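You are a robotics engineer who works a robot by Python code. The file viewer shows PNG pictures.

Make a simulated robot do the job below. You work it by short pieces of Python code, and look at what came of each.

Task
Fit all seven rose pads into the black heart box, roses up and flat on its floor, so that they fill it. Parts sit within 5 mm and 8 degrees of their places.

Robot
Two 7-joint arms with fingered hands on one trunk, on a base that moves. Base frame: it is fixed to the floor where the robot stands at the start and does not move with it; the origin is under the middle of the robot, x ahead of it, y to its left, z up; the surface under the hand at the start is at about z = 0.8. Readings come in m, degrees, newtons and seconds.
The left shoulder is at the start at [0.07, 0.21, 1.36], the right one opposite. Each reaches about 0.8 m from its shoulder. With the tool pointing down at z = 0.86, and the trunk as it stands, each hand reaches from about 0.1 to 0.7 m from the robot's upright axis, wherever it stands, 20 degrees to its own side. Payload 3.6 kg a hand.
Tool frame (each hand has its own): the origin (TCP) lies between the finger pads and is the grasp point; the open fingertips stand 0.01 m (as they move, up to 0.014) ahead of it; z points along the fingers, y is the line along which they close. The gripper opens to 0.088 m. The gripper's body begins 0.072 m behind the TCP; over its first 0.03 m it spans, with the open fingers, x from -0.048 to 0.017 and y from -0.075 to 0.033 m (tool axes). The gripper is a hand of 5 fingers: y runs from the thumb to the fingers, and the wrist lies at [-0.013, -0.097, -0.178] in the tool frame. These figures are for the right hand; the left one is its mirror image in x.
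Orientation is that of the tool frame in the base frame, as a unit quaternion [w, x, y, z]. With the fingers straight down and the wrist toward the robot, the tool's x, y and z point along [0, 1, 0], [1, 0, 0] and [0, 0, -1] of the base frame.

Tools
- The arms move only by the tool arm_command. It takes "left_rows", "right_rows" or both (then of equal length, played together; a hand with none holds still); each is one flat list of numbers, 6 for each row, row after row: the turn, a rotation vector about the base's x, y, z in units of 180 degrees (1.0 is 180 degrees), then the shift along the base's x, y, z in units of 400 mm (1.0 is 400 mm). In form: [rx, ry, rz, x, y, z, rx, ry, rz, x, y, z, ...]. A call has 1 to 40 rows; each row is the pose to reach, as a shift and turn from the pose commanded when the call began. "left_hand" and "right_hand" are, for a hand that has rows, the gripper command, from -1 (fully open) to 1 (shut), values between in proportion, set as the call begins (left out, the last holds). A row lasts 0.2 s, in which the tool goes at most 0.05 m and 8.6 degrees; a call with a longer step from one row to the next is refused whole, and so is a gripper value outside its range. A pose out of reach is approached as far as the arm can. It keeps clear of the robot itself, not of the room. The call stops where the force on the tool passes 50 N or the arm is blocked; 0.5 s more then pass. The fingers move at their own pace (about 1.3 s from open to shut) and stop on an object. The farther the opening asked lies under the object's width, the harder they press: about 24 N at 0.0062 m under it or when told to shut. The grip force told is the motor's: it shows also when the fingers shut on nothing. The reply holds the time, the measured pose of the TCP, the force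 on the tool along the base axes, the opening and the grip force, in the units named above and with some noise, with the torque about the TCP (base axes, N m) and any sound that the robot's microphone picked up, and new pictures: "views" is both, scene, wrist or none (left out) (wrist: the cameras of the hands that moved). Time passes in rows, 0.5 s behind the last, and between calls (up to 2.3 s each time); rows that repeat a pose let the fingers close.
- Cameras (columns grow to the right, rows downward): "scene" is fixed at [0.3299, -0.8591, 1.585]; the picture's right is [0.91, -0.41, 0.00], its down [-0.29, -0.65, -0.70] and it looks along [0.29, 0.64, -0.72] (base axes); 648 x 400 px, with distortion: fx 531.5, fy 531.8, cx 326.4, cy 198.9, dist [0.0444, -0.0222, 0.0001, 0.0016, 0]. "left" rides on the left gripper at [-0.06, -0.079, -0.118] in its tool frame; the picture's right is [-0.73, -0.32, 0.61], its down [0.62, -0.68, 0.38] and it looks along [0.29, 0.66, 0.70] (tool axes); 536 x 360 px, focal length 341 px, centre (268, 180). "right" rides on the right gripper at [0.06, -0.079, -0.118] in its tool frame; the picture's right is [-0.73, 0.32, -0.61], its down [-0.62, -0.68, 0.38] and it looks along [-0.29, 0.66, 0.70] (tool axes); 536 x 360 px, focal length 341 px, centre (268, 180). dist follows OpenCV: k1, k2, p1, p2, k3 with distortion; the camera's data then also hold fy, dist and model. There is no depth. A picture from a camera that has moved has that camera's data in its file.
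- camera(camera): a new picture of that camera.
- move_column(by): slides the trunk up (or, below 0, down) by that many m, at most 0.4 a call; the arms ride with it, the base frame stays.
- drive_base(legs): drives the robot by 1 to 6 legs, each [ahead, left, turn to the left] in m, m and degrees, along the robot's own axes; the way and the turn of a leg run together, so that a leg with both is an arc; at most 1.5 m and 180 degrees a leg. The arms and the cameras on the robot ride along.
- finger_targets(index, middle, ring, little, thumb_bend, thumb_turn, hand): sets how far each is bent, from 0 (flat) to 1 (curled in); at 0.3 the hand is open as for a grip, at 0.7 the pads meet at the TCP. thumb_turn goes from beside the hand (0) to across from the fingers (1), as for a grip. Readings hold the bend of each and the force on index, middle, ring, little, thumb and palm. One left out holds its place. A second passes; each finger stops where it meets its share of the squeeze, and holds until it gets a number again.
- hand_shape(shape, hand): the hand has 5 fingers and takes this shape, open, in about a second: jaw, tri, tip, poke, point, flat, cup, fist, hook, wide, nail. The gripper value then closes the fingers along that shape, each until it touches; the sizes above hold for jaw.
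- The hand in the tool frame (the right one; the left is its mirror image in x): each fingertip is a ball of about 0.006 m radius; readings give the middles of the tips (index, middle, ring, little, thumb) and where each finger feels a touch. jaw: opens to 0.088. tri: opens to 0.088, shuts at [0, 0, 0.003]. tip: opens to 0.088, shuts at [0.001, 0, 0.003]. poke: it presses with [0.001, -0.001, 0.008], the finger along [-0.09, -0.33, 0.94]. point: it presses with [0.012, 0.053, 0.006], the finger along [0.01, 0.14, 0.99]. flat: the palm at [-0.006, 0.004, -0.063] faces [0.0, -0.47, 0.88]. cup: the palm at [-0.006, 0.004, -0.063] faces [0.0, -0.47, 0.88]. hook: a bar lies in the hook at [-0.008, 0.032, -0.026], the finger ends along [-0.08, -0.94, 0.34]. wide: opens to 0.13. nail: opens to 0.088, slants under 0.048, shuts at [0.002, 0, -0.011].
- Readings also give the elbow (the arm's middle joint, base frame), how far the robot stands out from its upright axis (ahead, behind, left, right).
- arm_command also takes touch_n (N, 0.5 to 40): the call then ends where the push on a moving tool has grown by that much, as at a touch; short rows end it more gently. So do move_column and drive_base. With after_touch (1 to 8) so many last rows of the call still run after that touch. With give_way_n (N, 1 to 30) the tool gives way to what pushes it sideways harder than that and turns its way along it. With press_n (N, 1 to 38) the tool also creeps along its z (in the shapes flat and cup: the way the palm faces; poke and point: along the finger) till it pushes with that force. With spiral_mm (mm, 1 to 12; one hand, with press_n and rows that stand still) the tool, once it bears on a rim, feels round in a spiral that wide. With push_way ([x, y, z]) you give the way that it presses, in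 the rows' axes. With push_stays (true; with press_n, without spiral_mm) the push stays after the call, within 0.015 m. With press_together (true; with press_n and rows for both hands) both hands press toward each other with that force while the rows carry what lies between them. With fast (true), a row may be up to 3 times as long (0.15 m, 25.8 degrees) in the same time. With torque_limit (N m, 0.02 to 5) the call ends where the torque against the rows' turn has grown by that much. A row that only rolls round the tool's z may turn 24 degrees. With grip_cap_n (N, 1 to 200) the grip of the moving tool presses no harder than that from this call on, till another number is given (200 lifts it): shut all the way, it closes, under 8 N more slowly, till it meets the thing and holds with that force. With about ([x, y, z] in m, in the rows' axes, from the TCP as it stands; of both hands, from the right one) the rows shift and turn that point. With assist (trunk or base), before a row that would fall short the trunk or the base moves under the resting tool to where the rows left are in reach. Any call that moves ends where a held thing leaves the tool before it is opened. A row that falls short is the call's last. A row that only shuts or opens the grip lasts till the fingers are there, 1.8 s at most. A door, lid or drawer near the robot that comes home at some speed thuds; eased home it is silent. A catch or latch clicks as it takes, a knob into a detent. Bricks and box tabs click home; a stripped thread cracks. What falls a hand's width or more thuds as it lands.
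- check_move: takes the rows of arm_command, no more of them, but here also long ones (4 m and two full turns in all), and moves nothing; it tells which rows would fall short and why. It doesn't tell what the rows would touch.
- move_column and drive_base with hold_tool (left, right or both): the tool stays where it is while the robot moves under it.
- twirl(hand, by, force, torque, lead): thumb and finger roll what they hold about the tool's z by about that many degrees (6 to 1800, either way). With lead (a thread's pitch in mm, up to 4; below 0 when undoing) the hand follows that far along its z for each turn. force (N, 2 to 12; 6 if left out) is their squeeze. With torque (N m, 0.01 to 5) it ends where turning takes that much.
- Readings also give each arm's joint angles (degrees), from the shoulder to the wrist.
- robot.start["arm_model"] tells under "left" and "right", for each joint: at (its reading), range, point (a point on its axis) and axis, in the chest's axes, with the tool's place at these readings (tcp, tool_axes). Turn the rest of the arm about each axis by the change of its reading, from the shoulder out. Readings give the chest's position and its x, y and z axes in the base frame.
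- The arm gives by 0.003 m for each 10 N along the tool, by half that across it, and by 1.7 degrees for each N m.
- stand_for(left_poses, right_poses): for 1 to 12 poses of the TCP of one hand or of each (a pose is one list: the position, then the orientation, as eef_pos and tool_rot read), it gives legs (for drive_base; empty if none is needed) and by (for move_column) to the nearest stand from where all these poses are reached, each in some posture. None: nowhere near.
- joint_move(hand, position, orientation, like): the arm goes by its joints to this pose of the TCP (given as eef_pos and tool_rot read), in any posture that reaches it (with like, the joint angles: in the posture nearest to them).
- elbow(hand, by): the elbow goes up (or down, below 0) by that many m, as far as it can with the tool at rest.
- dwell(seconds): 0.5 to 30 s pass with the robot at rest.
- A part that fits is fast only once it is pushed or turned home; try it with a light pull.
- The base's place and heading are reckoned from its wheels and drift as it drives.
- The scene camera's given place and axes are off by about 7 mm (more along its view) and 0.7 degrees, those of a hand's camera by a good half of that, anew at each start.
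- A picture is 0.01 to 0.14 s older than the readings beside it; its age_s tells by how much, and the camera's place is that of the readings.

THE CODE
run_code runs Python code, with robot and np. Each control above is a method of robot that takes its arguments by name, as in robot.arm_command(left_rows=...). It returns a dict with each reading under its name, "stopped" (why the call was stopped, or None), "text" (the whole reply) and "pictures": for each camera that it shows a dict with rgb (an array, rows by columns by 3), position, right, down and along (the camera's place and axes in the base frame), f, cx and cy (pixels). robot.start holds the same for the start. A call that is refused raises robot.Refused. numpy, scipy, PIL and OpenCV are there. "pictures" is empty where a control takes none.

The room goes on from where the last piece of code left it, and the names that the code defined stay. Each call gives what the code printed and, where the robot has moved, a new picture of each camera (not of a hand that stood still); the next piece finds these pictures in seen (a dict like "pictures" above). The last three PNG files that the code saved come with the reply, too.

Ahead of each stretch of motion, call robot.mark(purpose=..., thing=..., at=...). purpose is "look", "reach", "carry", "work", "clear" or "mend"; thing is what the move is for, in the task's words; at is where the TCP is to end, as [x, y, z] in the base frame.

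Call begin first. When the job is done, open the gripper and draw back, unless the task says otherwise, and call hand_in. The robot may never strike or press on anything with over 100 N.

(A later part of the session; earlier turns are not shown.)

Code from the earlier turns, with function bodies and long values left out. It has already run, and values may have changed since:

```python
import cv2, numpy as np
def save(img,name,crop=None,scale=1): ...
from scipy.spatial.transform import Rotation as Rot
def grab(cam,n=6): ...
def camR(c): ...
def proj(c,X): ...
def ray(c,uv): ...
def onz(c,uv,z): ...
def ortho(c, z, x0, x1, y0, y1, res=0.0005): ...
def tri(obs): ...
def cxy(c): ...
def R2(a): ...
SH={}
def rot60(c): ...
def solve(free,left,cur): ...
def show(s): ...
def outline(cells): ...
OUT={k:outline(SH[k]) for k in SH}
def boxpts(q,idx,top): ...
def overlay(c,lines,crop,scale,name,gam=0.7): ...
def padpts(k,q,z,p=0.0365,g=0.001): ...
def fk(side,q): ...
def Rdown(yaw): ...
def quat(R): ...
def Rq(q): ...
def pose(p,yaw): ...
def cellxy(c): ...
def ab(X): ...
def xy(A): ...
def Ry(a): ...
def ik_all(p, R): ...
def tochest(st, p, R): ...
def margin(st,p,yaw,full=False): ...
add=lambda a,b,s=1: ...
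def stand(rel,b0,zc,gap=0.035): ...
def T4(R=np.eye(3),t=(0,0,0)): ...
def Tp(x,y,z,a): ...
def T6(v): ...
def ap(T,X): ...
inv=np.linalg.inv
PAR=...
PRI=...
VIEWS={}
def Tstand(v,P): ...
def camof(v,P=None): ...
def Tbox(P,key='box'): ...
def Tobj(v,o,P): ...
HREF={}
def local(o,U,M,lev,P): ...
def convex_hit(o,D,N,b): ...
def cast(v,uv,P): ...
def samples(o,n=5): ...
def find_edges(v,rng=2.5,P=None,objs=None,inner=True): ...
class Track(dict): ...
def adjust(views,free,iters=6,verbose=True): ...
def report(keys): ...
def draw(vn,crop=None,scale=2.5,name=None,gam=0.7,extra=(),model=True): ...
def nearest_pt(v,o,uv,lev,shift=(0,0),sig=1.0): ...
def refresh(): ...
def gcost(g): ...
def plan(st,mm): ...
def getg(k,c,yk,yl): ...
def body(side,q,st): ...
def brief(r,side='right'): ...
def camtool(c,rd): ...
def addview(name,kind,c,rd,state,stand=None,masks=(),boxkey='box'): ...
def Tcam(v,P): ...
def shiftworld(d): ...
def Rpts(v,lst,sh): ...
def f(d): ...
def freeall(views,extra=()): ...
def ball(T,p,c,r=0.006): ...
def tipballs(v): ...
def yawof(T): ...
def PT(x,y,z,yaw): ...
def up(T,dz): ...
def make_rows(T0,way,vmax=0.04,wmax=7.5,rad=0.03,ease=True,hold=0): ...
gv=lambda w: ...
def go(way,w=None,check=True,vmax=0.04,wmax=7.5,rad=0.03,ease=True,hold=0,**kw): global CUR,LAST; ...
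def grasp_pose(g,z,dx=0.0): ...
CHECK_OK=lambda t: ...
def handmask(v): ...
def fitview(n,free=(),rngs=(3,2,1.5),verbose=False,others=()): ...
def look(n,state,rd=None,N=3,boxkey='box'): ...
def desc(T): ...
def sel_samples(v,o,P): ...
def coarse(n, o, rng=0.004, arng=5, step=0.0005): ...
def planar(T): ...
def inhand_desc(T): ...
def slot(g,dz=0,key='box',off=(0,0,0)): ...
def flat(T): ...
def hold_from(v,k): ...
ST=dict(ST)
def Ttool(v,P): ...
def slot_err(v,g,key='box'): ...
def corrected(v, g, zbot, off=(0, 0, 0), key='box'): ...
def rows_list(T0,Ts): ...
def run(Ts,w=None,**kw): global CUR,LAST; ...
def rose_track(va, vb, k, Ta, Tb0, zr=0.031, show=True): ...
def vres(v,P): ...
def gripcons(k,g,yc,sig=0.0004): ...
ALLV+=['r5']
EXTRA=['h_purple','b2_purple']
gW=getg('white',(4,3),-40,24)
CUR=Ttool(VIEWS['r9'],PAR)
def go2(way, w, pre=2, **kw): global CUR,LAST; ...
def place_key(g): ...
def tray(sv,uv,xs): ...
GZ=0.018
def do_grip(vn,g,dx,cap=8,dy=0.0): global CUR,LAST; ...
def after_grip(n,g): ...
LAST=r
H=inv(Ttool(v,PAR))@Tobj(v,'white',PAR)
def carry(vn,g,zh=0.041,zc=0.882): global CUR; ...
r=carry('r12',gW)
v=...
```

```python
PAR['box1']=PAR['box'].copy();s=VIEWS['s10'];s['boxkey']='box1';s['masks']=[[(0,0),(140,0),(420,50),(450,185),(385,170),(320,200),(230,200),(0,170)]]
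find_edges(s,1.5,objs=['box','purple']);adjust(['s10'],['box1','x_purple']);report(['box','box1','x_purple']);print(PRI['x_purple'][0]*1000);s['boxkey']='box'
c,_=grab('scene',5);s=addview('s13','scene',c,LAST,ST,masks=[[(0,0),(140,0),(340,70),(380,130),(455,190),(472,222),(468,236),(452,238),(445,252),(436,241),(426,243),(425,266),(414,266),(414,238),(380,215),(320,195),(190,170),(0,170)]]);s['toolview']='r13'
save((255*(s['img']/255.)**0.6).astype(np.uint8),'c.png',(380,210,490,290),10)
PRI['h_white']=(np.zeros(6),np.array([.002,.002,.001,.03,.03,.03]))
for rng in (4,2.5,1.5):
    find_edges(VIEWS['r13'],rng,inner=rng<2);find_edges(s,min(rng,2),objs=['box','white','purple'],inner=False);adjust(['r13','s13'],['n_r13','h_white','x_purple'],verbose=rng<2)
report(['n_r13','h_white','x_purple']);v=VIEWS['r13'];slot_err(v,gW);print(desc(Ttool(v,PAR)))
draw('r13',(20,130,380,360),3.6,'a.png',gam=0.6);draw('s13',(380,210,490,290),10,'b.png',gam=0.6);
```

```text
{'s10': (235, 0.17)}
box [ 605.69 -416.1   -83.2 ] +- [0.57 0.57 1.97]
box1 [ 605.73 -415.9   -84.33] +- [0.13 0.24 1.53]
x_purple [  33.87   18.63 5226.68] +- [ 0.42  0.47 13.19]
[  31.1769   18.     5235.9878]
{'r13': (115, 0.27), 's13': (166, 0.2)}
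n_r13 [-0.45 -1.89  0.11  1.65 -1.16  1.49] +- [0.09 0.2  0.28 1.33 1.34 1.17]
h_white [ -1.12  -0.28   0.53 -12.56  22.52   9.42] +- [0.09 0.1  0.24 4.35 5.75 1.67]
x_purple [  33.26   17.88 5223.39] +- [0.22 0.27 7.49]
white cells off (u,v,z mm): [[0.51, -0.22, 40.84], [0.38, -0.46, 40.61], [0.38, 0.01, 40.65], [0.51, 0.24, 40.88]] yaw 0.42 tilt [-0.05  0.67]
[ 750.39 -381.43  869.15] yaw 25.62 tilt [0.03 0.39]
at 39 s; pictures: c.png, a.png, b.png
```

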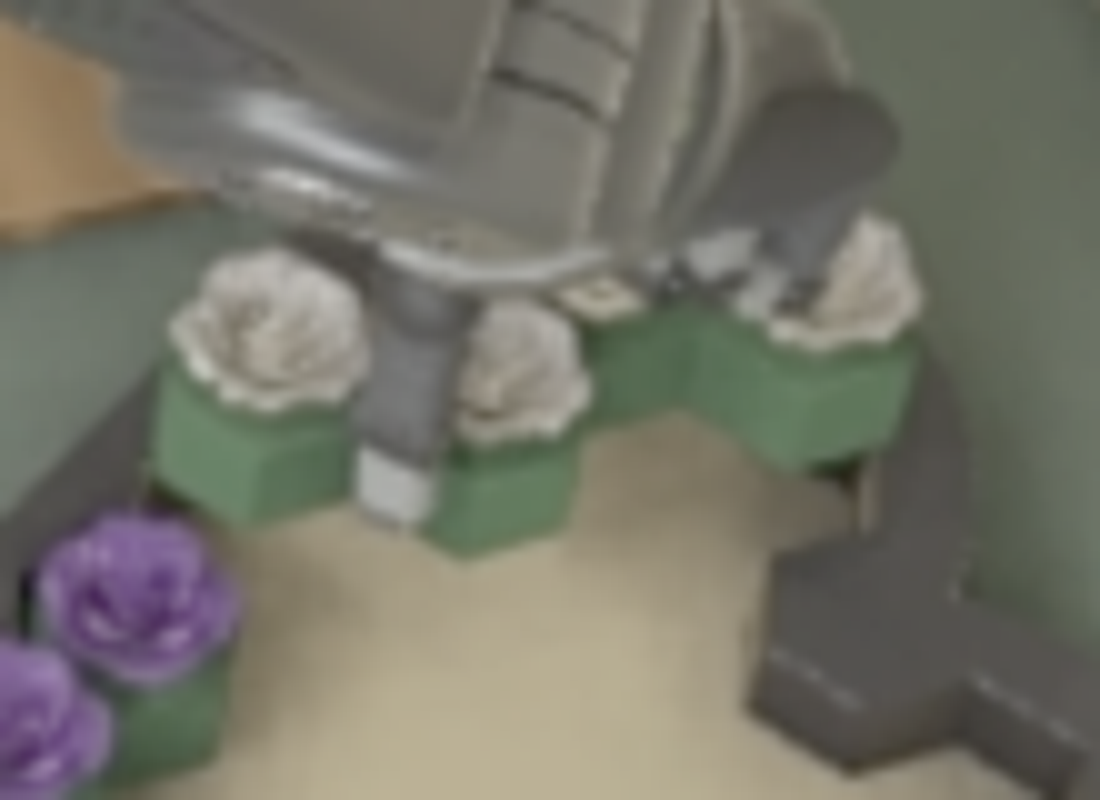

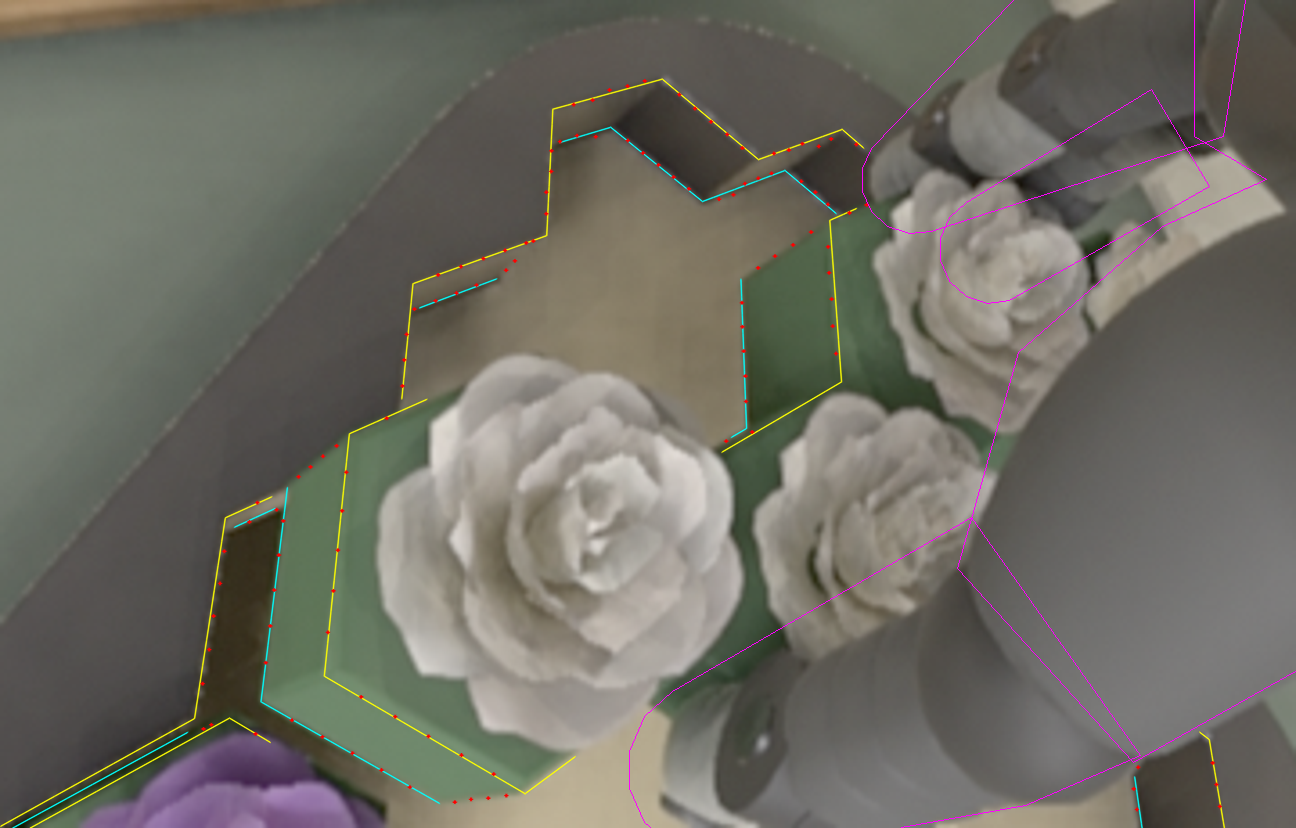

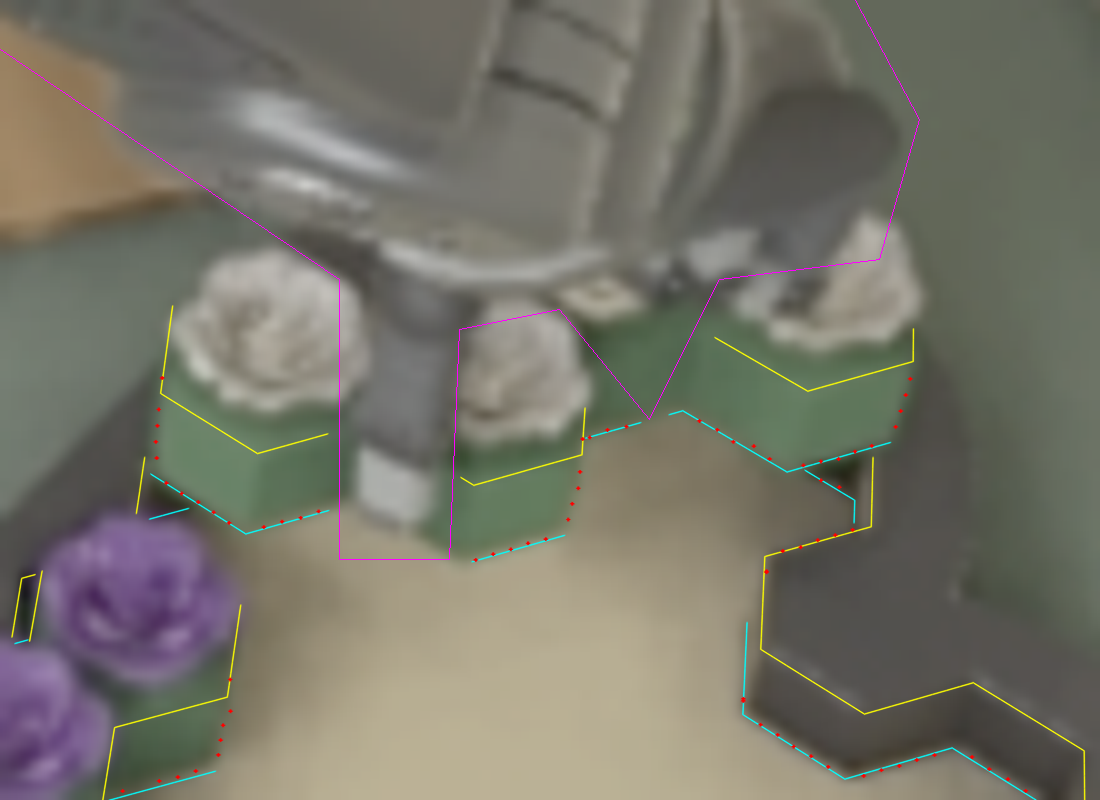

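```python
def lower(vn,g,zs,off=(0,0,0),touch=3.5,**kw):
    global CUR
    v=VIEWS[vn];CUR=Ttool(v,PAR);T0=corrected(v,g,0.0,off)
    robot.mark(purpose='carry',thing=g['k']+' rose pad',at=[float(x) for x in up(T0,zs[-1]/1000)[:3,3]])
    if touch: kw['touch_n']=touch
    return run([up(T0,z/1000) for z in zs],**kw)
def both(n,g,smask=None,free=(),objs=None):
    k=g['k'];key=ST[k];v=look('r%d'%n,ST);vs=['r%d'%n]
    if smask is not None:
        c,_=grab('scene',5);s=addview('s%d'%n,'scene',c,LAST,ST,masks=smask);s['toolview']='r%d'%n;vs.append('s%d'%n)
    for rng in (4,2.5,1.5):
        find_edges(v,rng,inner=rng<2)
        if smask is not None: find_edges(s,min(rng,2),objs=['box']+[o for o in ST if ST[o][0]!='b'],inner=False)
        adjust(vs,['n_r%d'%n,key]+(list(free) if rng<2 else []),verbose=rng<2)
    report(['n_r%d'%n,key]+list(free));slot_err(v,g);print(desc(Ttool(v,PAR)));return v
r=lower('r13',gW,(39,36,33,30,27.5,25.5),(0.0009,0.0004,0))
SM=[[(0,0),(140,0),(340,70),(380,130),(455,190),(472,228),(468,244),(452,245),(445,254),(436,247),(426,249),(425,272),(413,272),(413,244),(380,221),(320,200),(190,175),(0,175)]]
v=both(14,gW,SM,['x_purple'])
draw('r14',(20,130,380,360),3.6,'a.png',gam=0.6);draw('s14',(370,215,480,295),10,'b.png',gam=0.6);
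```

```text
t 40.4 stop None pos [0.751, -0.3805, 0.8541] yaw 25.16 tilt [-0.11  0.47] F [0.1, 0.0, -0.3] T [0.0, 0.02, -0.03] w 0.0681 grip 7.9 ff [0.5, 5.5, 0.0, 0.0, 6.1, 0.0] q [65.1, 101.3, -119.5, 78.3, 0.7, 7.4, 103.6] elbow [0.4742, -0.4553, 1.2528] chest z 1.2475
    ['right_touch: [[0.0078, 0.0346, -0.0014], [-0.0084, 0.0349, 0.0026], -, -, [0.0003, -0.0366, 0.0021]]', "right joints allow a turn about the tool's z of: [120.0, -60.0]"]
{'r14': (108, 0.28), 's14': (162, 0.23)}
n_r14 [ 0.98  0.67 -0.45  1.29 -0.85  0.17] +- [0.08 0.19 0.26 1.39 1.28 1.16]
h_white [-1.09 -0.1   0.7  -9.39 24.78  4.81] +- [0.15 0.11 0.31 4.93 7.4  1.92]
x_purple [  33.64   18.22 5222.82] +- [ 0.34  0.34 10.46]
white cells off (u,v,z mm): [[0.11, 0.5, 26.11], [0.21, 0.69, 26.02], [0.21, 0.32, 25.77], [0.1, 0.13, 25.85]] yaw -0.34 tilt [0.24 0.68]
[ 750.27 -380.95  854.23] yaw 25.12 tilt [-0.01  0.41]
at 40 s; pictures: scene, right, a.png, b.png
```

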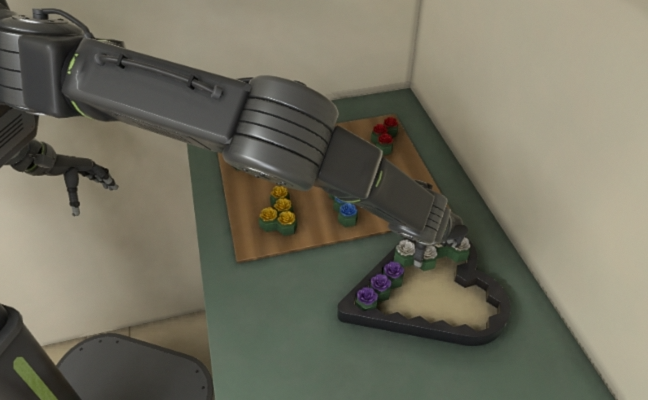

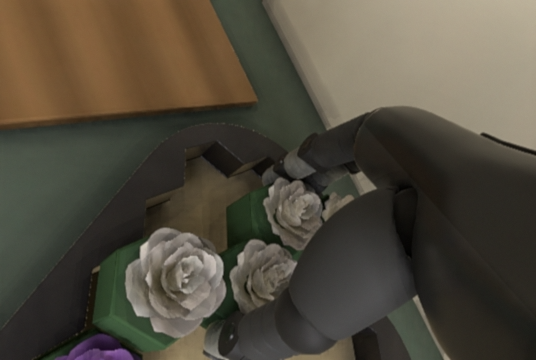

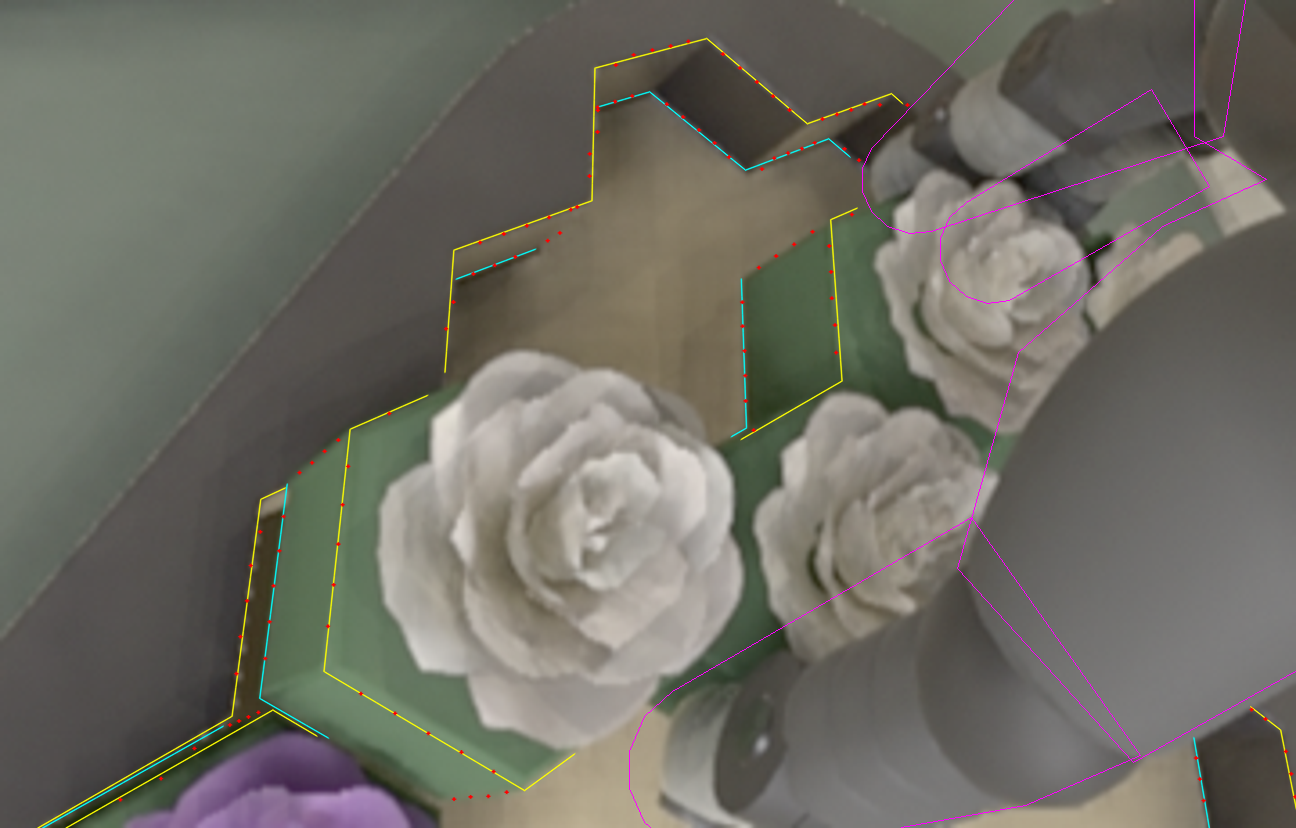

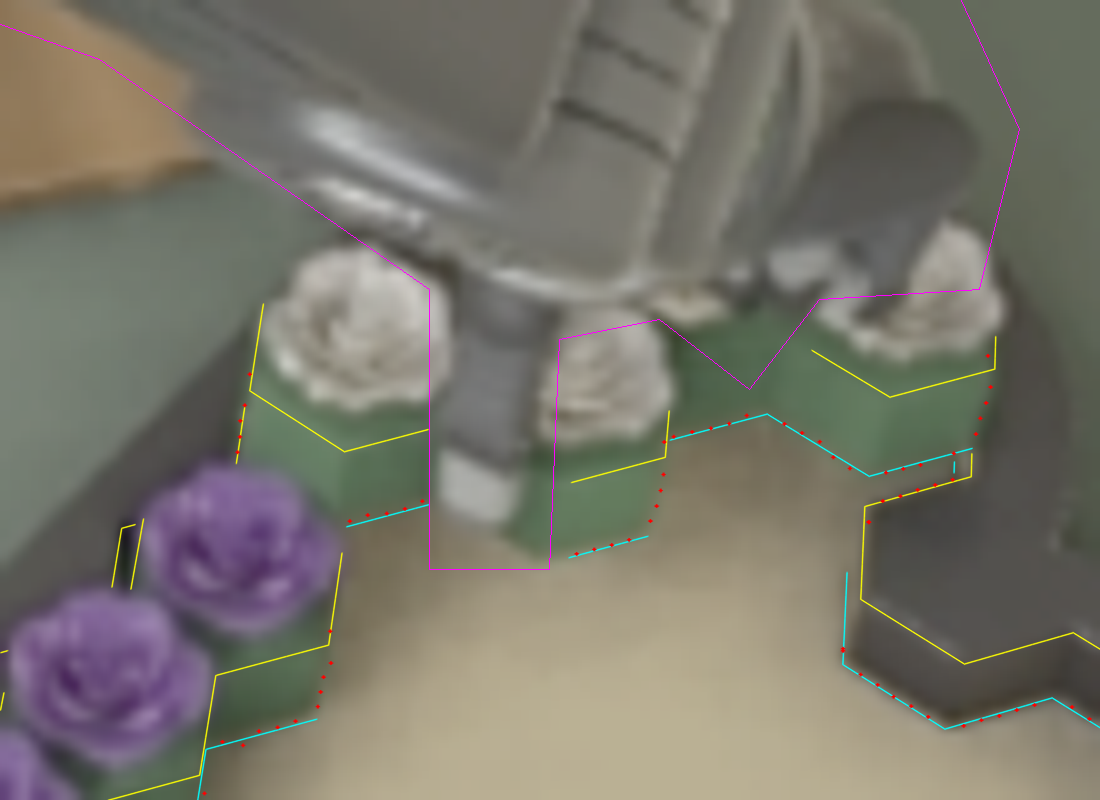

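```python
r=lower('r14',gW,(25.3,24,22.7,21.4,20.1,18.8,17.3,15.3,12.5,9.5,7),(0.00075,0.0003,np.radians(-0.2)))
SM=[[(0,0),(140,0),(340,70),(380,130),(455,195),(472,234),(467,250),(451,251),(444,259),(435,253),(425,255),(424,279),(411,279),(411,250),(380,227),(320,205),(190,180),(0,180)]]
v=both(15,gW,SM,['x_purple']);print(r['right_fingertips'])
draw('r15',(20,100,380,360),3.6,'a.png',gam=0.6);draw('s15',(370,215,480,295),10,'b.png',gam=0.6);
```

```text
t 43.5 stop stopped in row 11 (right hand): the force on the tool changed by as much as was asked; the commanded pose now lies on the row's line, as far along as the tool got pos [0.7517, -0.3803, 0.838] yaw 25.32 tilt [0.11 0.61] F [-2.1, 1.5, 0.9] T [0.02, -0.06, 0.03] w 0.0689 grip 8.2 ff [0.2, 5.4, 0.0, 0.1, 7.1, 0.0] q [77.2, 99.6, -132.0, 75.3, 6.5, 7.8, 97.0] elbow [0.4778, -0.455, 1.2338] chest z 1.2495
    ['right_touch: [-, [-0.0072, 0.0336, 0.0037], -, -, [0.0001, -0.0375, 0.0006]]', "right joints allow a turn about the tool's z of: [150.0, -60.0]", "stopped in row 11 (right hand): the force on the tool changed by as much as was asked; the commanded pose now lies on the row's line, as far along as the tool got"]
{'r15': (94, 0.4), 's15': (150, 0.25)}
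n_r15 [-0.41 -1.72 -0.92  0.28 -1.82  0.07] +- [0.08 0.18 0.23 1.41 1.2  1.12]
h_white [ -1.07  -0.81  -0.5  -63.39   0.53  22.98] +- [ 0.32  0.24  0.52  8.61 14.81  2.78]
x_purple [  33.4    18.15 5228.95] +- [ 0.41  0.36 10.76]
white cells off (u,v,z mm): [[1.98, 0.55, 8.91], [1.77, 0.07, 6.84], [1.66, 1.03, 10.35], [1.87, 1.51, 12.42]] yaw 0.88 tilt [-3.24  0.95]
[ 751.49 -380.66  838.28] yaw 25.30 tilt [0.08 0.47]
[[0.0069, 0.0402, 0.005], [-0.0064, 0.037, 0.0031], [-0.0207, -0.0044, -0.0541], [-0.0312, -0.0054, -0.0594], [0.0002, -0.0414, 0.0018]]
at 43 s; pictures: scene, right, a.png, b.png
```

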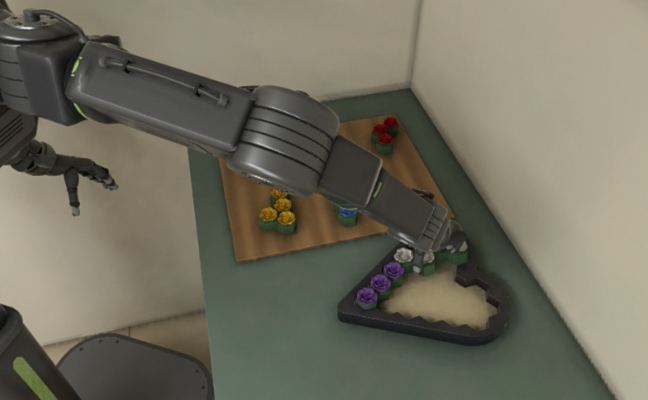

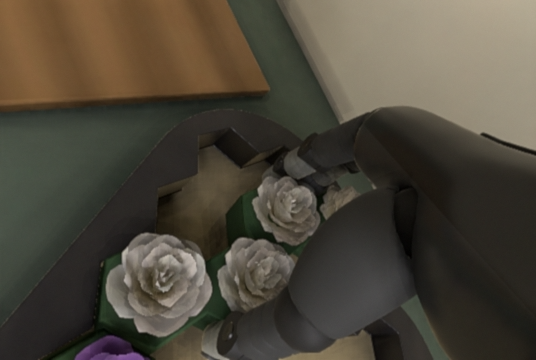

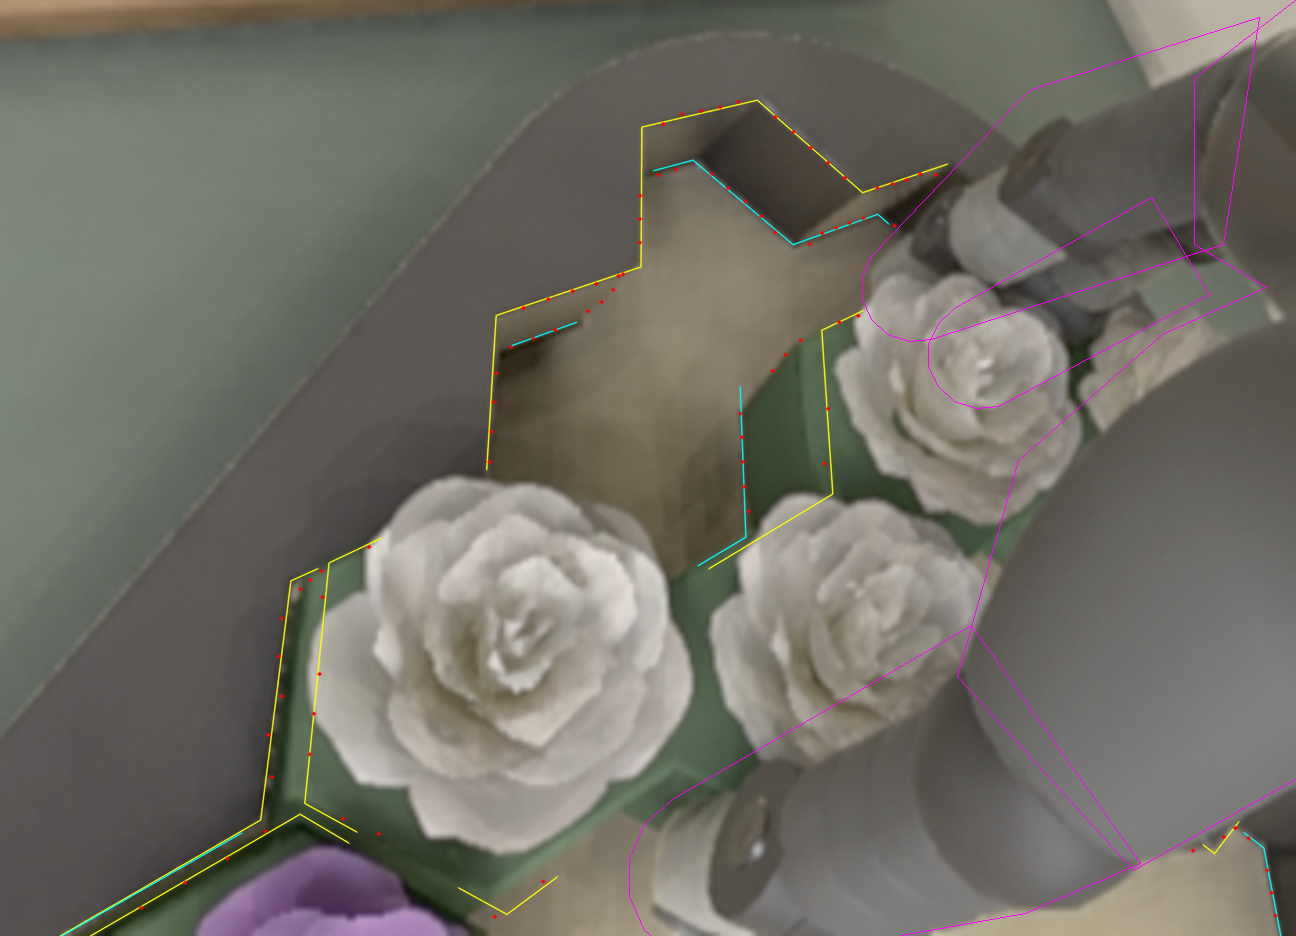

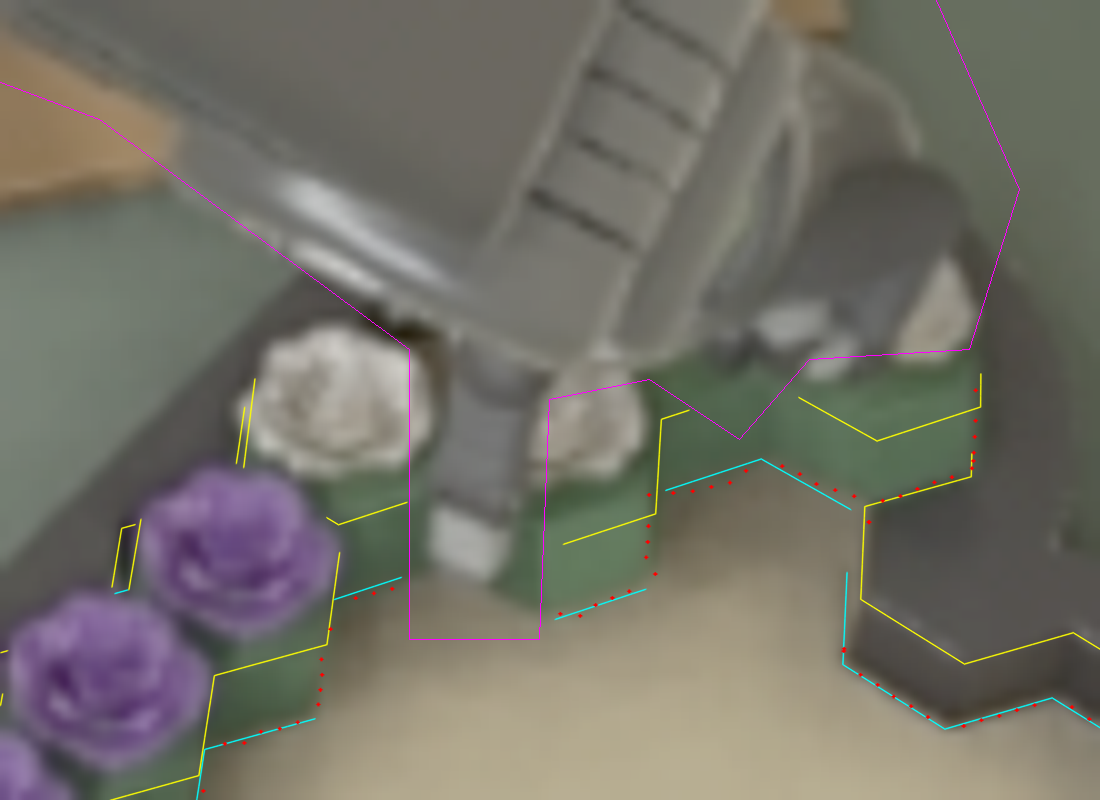

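```python
adjust(['r14','s14'],['n_r14','h_white','x_purple'],verbose=False)
def retrack(va,vb,k,key,T0=None):
    va,vb=VIEWS[va],VIEWS[vb];Ta=Tobj(va,k,PAR);T0=T0 if T0 is not None else Ttool(vb,PAR)@inv(Ttool(va,PAR))@Ta
    T=rose_track(va,vb,k,Ta,T0);HREF[key]=inv(Ttool(vb,PAR))@T;PAR[key]=np.zeros(6);PRI[key]=(np.zeros(6),np.array([.002,.002,.002,.04,.04,.03]))
    vb['state'][k]=key;ST[k]=key
    for u in VIEWS.values():
        if u.get('toolview')==vb['name']: u['state'][k]=key
    print(inhand_desc(HREF[key]));return T
v=VIEWS['r15'];s=VIEWS['s15']
Hh=inv(Ttool(VIEWS['r14'],PAR))@Tobj(VIEWS['r14'],'white',PAR)
for sg in (1,):
    T0=Ttool(v,PAR)@T4(t=(0,0,0.003))@T4(Rot.from_euler('y',-8,degrees=True).as_matrix())@T4(t=(0,0,-0.003))@Hh
    retrack('r14','r15','white','h2_white',T0);slot_err(v,gW)
for rng in (3,2,1.5):
    find_edges(v,rng,inner=rng<2);find_edges(s,min(rng,2),objs=['box','white','purple'],inner=False);adjust(['r15','s15'],['n_r15','h2_white'],verbose=rng<2)
slot_err(v,gW);print(inhand_desc(HREF['h2_white']@T6(PAR['h2_white'])));print(desc(Ttool(v,PAR)))
draw('r15',(20,100,380,360),3.6,'a.png',gam=0.6);draw('s15',(370,215,480,295),10,'b.png',gam=0.6);
```

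```text
rose fit rms 0.091 [2387 4446 1729  265]
pad in tool: [ -3.26 -18.7   18.43] yaw 59.67 tilt [11.85 -0.68]
white cells off (u,v,z mm): [[3.05, -0.61, 8.68], [3.16, -1.63, 2.18], [2.75, -0.1, 9.17], [2.64, 0.92, 15.66]] yaw 0.41 tilt [-6.56  9.45]
{'r15': (88, 0.33), 's15': (152, 0.23)}
white cells off (u,v,z mm): [[2.04, -1.81, 9.77], [2.26, -2.56, 3.44], [1.94, -1.64, 9.62], [1.73, -0.88, 15.95]] yaw -0.21 tilt [-5.74 10.28]
pad in tool: [ -3.83 -20.    17.51] yaw 60.30 tilt [12.17  0.43]
[ 751.32 -380.68  838.46] yaw 25.30 tilt [0.05 0.48]
at 43 s; pictures: a.png, b.png
```

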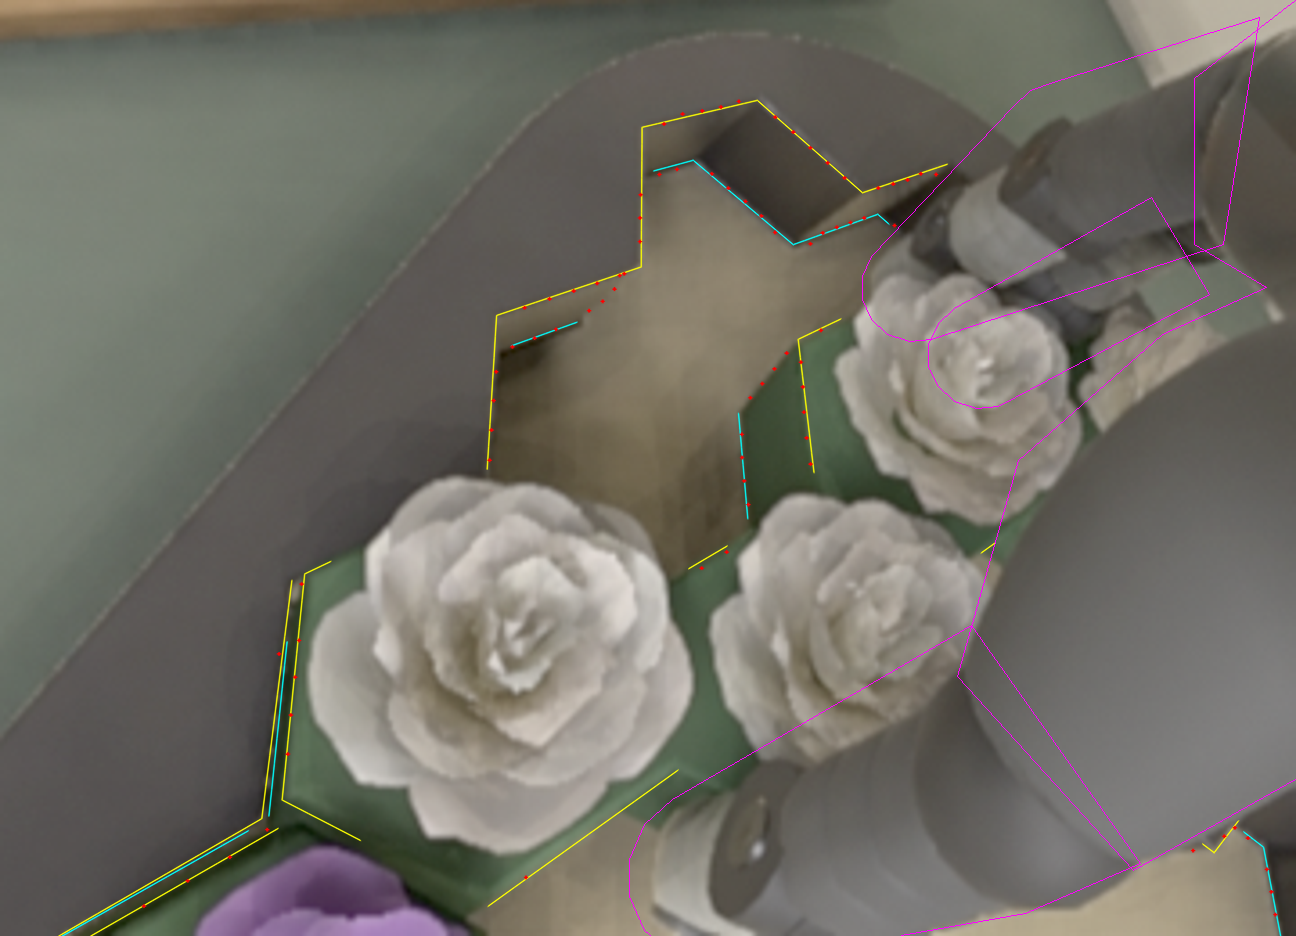

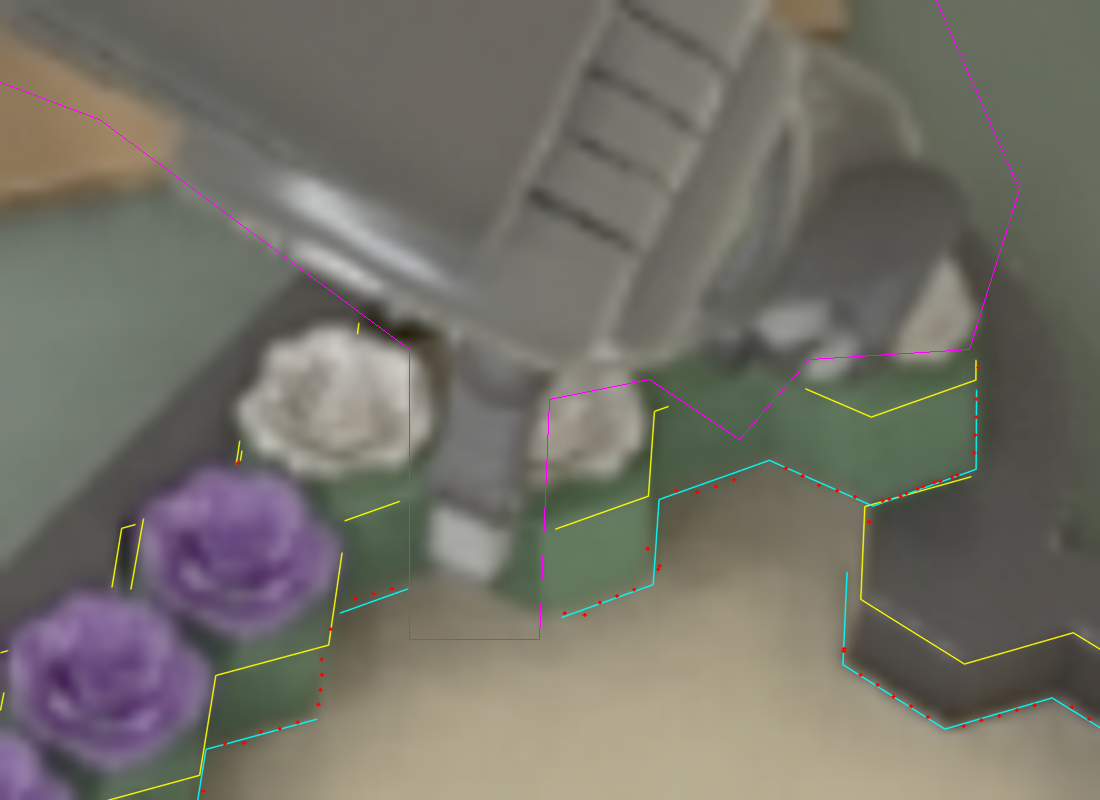

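```python
def pad_path(vn,g,poses):
    # tool poses for given world poses of the held pad
    v=VIEWS[vn];H=inv(Ttool(v,PAR))@Tobj(v,g['k'],PAR);return [T@inv(H) for T in poses]
def blend(A,B,t,pt):
    # turn from A to B while the pad's point pt goes on a straight line
    R=A[:3,:3]@Rot.from_rotvec(Rot.from_matrix(A[:3,:3].T@B[:3,:3]).as_rotvec()*t).as_matrix();p=ap(A,pt)[0]*(1-t)+ap(B,pt)[0]*t
    return T4(R,p-R@pt)
A=Tobj(v,'white',PAR);CUR=Ttool(v,PAR)
V,M=OUT['white'];bot=np.c_[V*0.036+M*0.00066,np.zeros(len(V))];hi=bot[ap(A,bot)[:,2].argmax()];print('high corner',(ap(inv(Tbox(PAR))@A,hi)*1000).round(1),(ap(inv(Tbox(PAR))@slot(gW),hi)*1000).round(1))
Lv=slot(gW,0.0,off=(-0.0001,-0.0001,0))
half=blend(A,Lv,0.55,hi);half[:3,3]+=ap(A,hi)[0]+[0,0,0.0008]-ap(half,hi)[0]
half2=half.copy();half2[:2,3]+=(ap(Lv,hi)-ap(half,hi))[0,:2]
poses=[blend(A,half,t,hi) for t in (0.25,0.6,1)]+[blend(half,half2,t,hi) for t in (0.6,1,1)]
Ts=pad_path('r15',gW,poses);print(desc(Ts[-1]));print(robot.check_move(right_rows=rows_list(CUR,Ts))['text'])
robot.mark(purpose='mend',thing='white rose pad',at=[float(x) for x in Ts[-1][:3,3]])
r=run(Ts)
v=both(16,gW,SM);print(r['right_fingertips']);A=Tobj(v,'white',PAR);print('high corner',(ap(inv(Tbox(PAR))@A,hi)*1000).round(1))
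draw('r16',(20,100,380,360),3.6,'a.png',gam=0.6);draw('s16',(370,215,480,295),10,'b.png',gam=0.6);
```

```text
high corner [[198.7  18.2  20.1]] [[197.1  18.7   0. ]]
[ 750.23 -381.09  845.23] yaw 25.08 tilt [-2.6   6.41]
every row is in reach
right fingertips at the last pose, as now bent (base frame): [[0.783, -0.359, 0.84], [0.787, -0.373, 0.841], [0.758, -0.409, 0.896], [0.762, -0.419, 0.9], [0.713, -0.4, 0.842]]
t 44.9 stop None pos [0.7516, -0.3819, 0.8444] yaw 25.42 tilt [-2.44  6.41] F [0.8, 1.6, 0.5] T [-0.02, 0.0, 0.02] w 0.0691 grip 8.6 ff [0.5, 5.9, 0.0, 0.1, 6.1, 0.1] q [78.6, 98.8, -135.1, 70.2, 13.9, 17.6, 94.2] elbow [0.4775, -0.4523, 1.2382] chest z 1.2502
    ['right_touch: [[0.0072, 0.0337, -0.0005], [-0.0076, 0.0342, 0.002], -, -, [0.0001, -0.0367, 0.0033]]', "right joints allow a turn about the tool's z of: [130.0, -50.0]"]
{'r16': (107, 0.34), 's16': (156, 0.24)}
n_r16 [-1.1  -0.04 -0.9   0.34 -1.16 -0.41] +- [0.07 0.15 0.22 1.41 1.17 0.96]
h2_white [ -1.09   0.31   0.95  36.27   4.82 -16.63] +- [ 0.26  0.08  0.5   5.22 12.19  2.45]
white cells off (u,v,z mm): [[0.27, -1.08, 15.55], [0.25, -1.19, 13.8], [0.23, -1.01, 15.48], [0.24, -0.9, 17.23]] yaw 0.08 tilt [-1.55  2.9 ]
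[ 750.4  -382.1   844.51] yaw 25.58 tilt [-2.58  6.5 ]
[[0.0069, 0.0402, 0.005], [-0.0084, 0.0371, 0.0033], [-0.0207, -0.0044, -0.0541], [-0.0312, -0.0054, -0.0594], [0.0002, -0.0414, 0.0018]]
high corner [[197.4  17.8  18.4]]
at 45 s; pictures: scene, right, a.png, b.png
```

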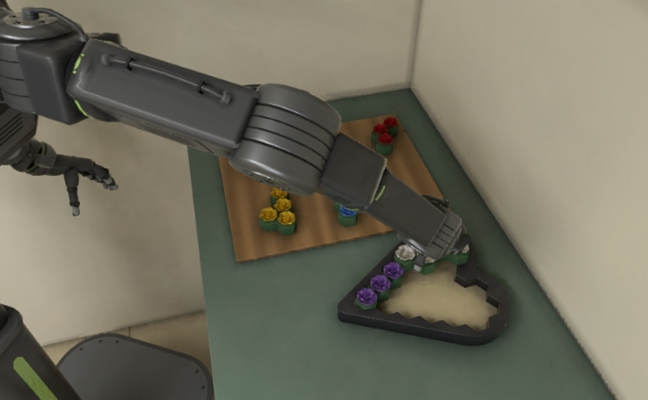

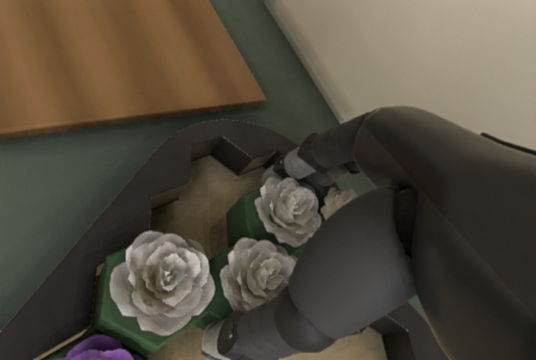

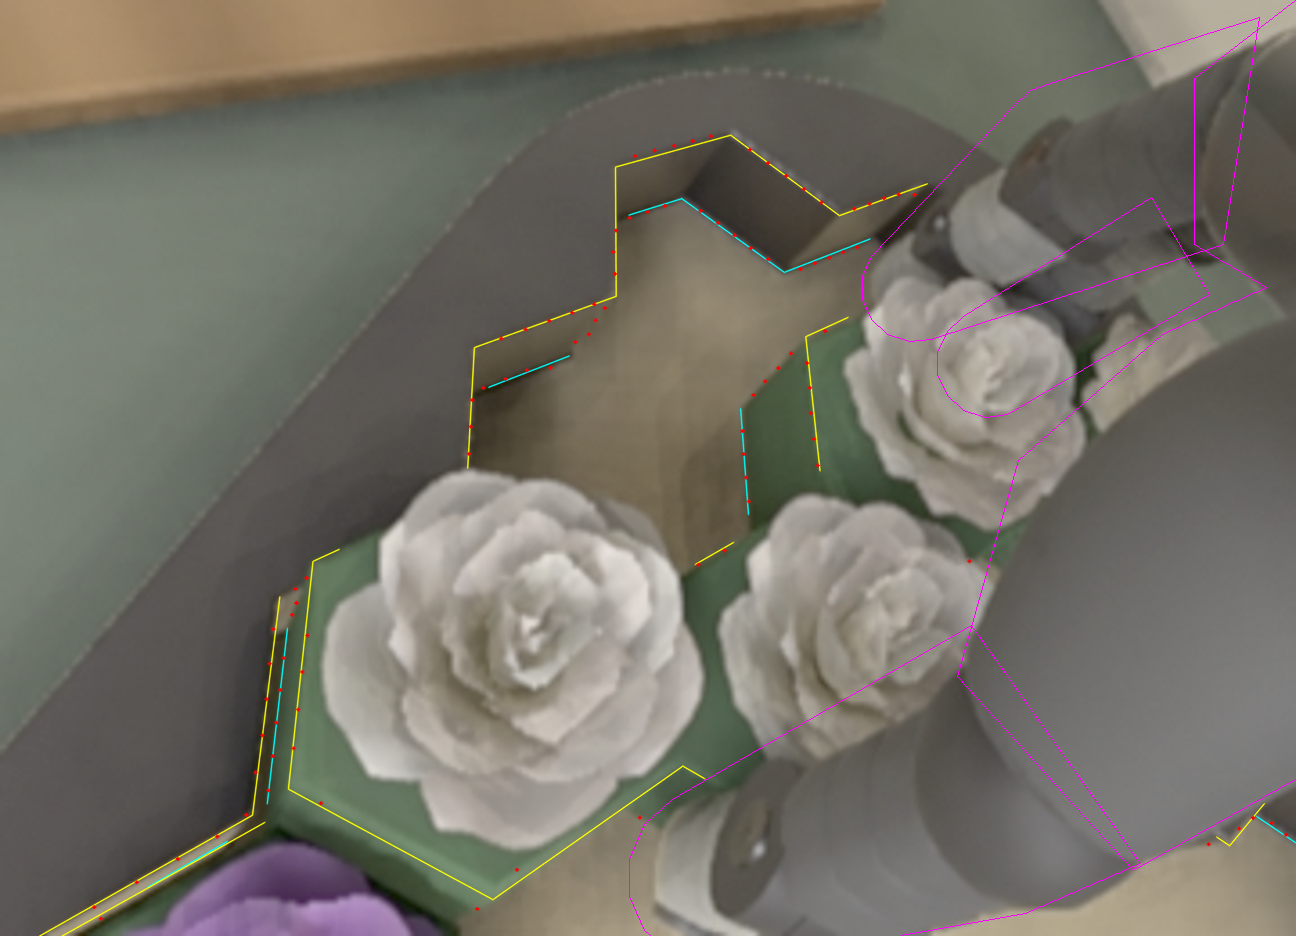

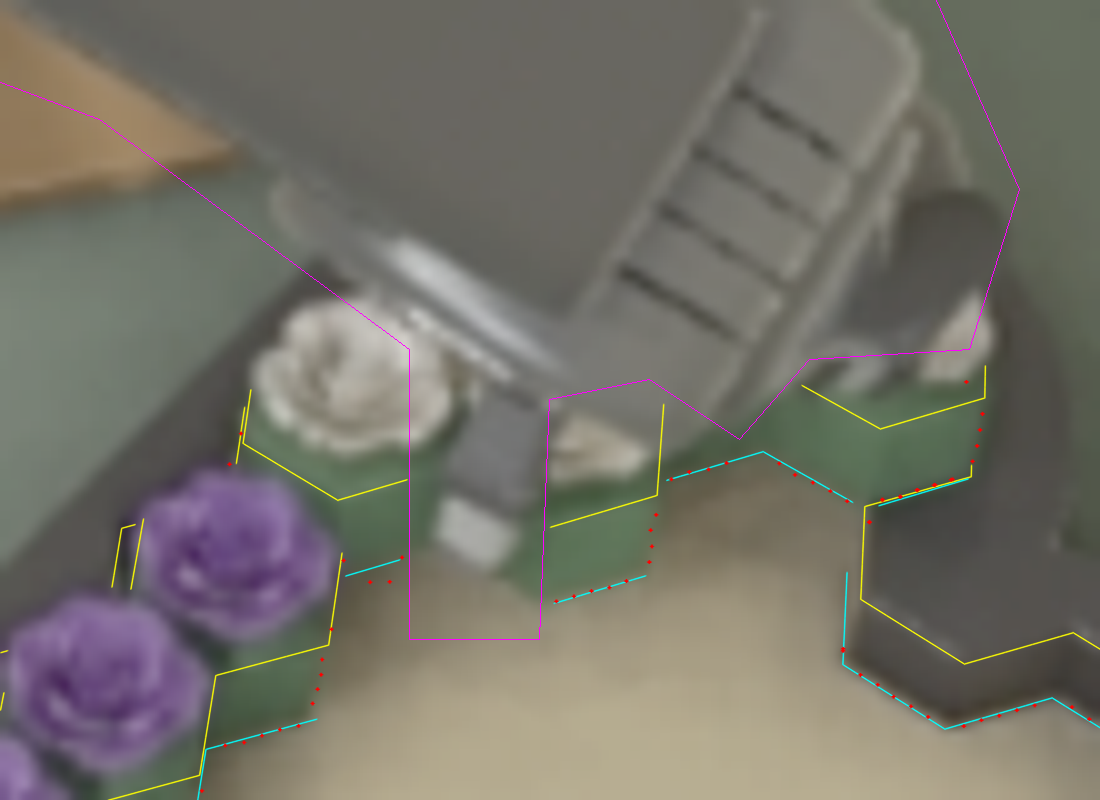

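```python
s=VIEWS['s16']
for rng in (2.5,1.5):
    find_edges(s,min(rng,2),objs=['purple'],inner=False);find_edges(v,rng,objs=['purple']);adjust(['r16','s16'],['x_purple'],verbose=False)
report(['x_purple'])
A=Tobj(v,'white',PAR);CUR=Ttool(v,PAR);cen=np.r_[cxy(SH['white']).mean(0)*0.036,0.003]
B=slot(gW,0.0152,off=(-0.0002,-0.0001,0));B=blend(A,B,0.75,cen);B[:2,3]+=(ap(slot(gW,0,off=(-0.0002,-0.0001,0)),cen)-ap(B,cen))[0,:2]
poses=[blend(A,B,t,cen) for t in (0.5,1)]+[up(B,-z/1000) for z in (1.2,2.8,5,7.5,9.5,11)]
Ts=pad_path('r16',gW,poses);print(desc(Ts[-1]))
robot.mark(purpose='carry',thing='white rose pad',at=[float(x) for x in Ts[-1][:3,3]])
r=run(Ts,touch_n=4)
SM=[[(0,0),(140,0),(340,70),(380,130),(455,195),(470,238),(467,254),(451,256),(444,263),(434,259),(425,260),(424,281),(411,281),(411,255),(380,232),(320,210),(190,185),(0,185)]]
v=both(17,gW,SM,['x_purple']);print(r['right_fingertips'])
draw('r17',(20,80,380,360),3.6,'a.png',gam=0.6);draw('s17',(345,220,480,320),9,'b.png',gam=0.6);
```

```text
x_purple [  32.6    17.76 5225.35] +- [ 0.41  0.42 10.98]
[ 750.36 -381.88  833.32] yaw 25.46 tilt [-3.53  8.74]
t 47.0 stop None pos [0.7509, -0.3828, 0.8326] yaw 25.44 tilt [-3.45  8.66] F [-1.3, -0.1, -0.5] T [0.03, 0.03, 0.05] w 0.068 grip 7.9 ff [0.8, 5.6, 0.1, 0.0, 6.2, 0.1] q [70.3, 94.3, -134.3, 66.1, 32.4, 23.1, 82.7] elbow [0.4932, -0.4352, 1.2344] chest z 1.25
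    ['right_touch: [[0.0075, 0.0347, 0.0005], [-0.0076, 0.0353, 0.0023], -, -, [-0.0003, -0.0362, 0.0024]]', "right joints allow a turn about the tool's z of: [140.0, -40.0]"]
{'r17': (98, 0.49), 's17': (144, 0.23)}
n_r17 [ 0.29 -1.84 -0.08  0.56 -0.65  1.44] +- [0.08 0.12 0.17 1.42 1.15 0.96]
h2_white [ -0.77   0.33   1.71  74.72  11.53 -12.  ] +- [ 0.3   0.13  0.56  5.49 12.7   2.49]
x_purple [  32.23   17.68 5229.89] +- [ 0.41  0.4  11.14]
white cells off (u,v,z mm): [[-0.38, -0.53, 4.86], [-0.41, -0.6, 5.69], [-0.43, -0.46, 3.9], [-0.4, -0.4, 3.06]] yaw 0.14 tilt [1.65 0.2 ]
[ 749.99 -382.53  833.11] yaw 25.31 tilt [-3.45  8.53]
[[0.0069, 0.0402, 0.005], [-0.008, 0.0379, 0.0034], [-0.0207, -0.0044, -0.0541], [-0.0312, -0.0054, -0.0594], [0.0005, -0.0401, 0.0017]]
at 47 s; pictures: scene, right, a.png, b.png
```

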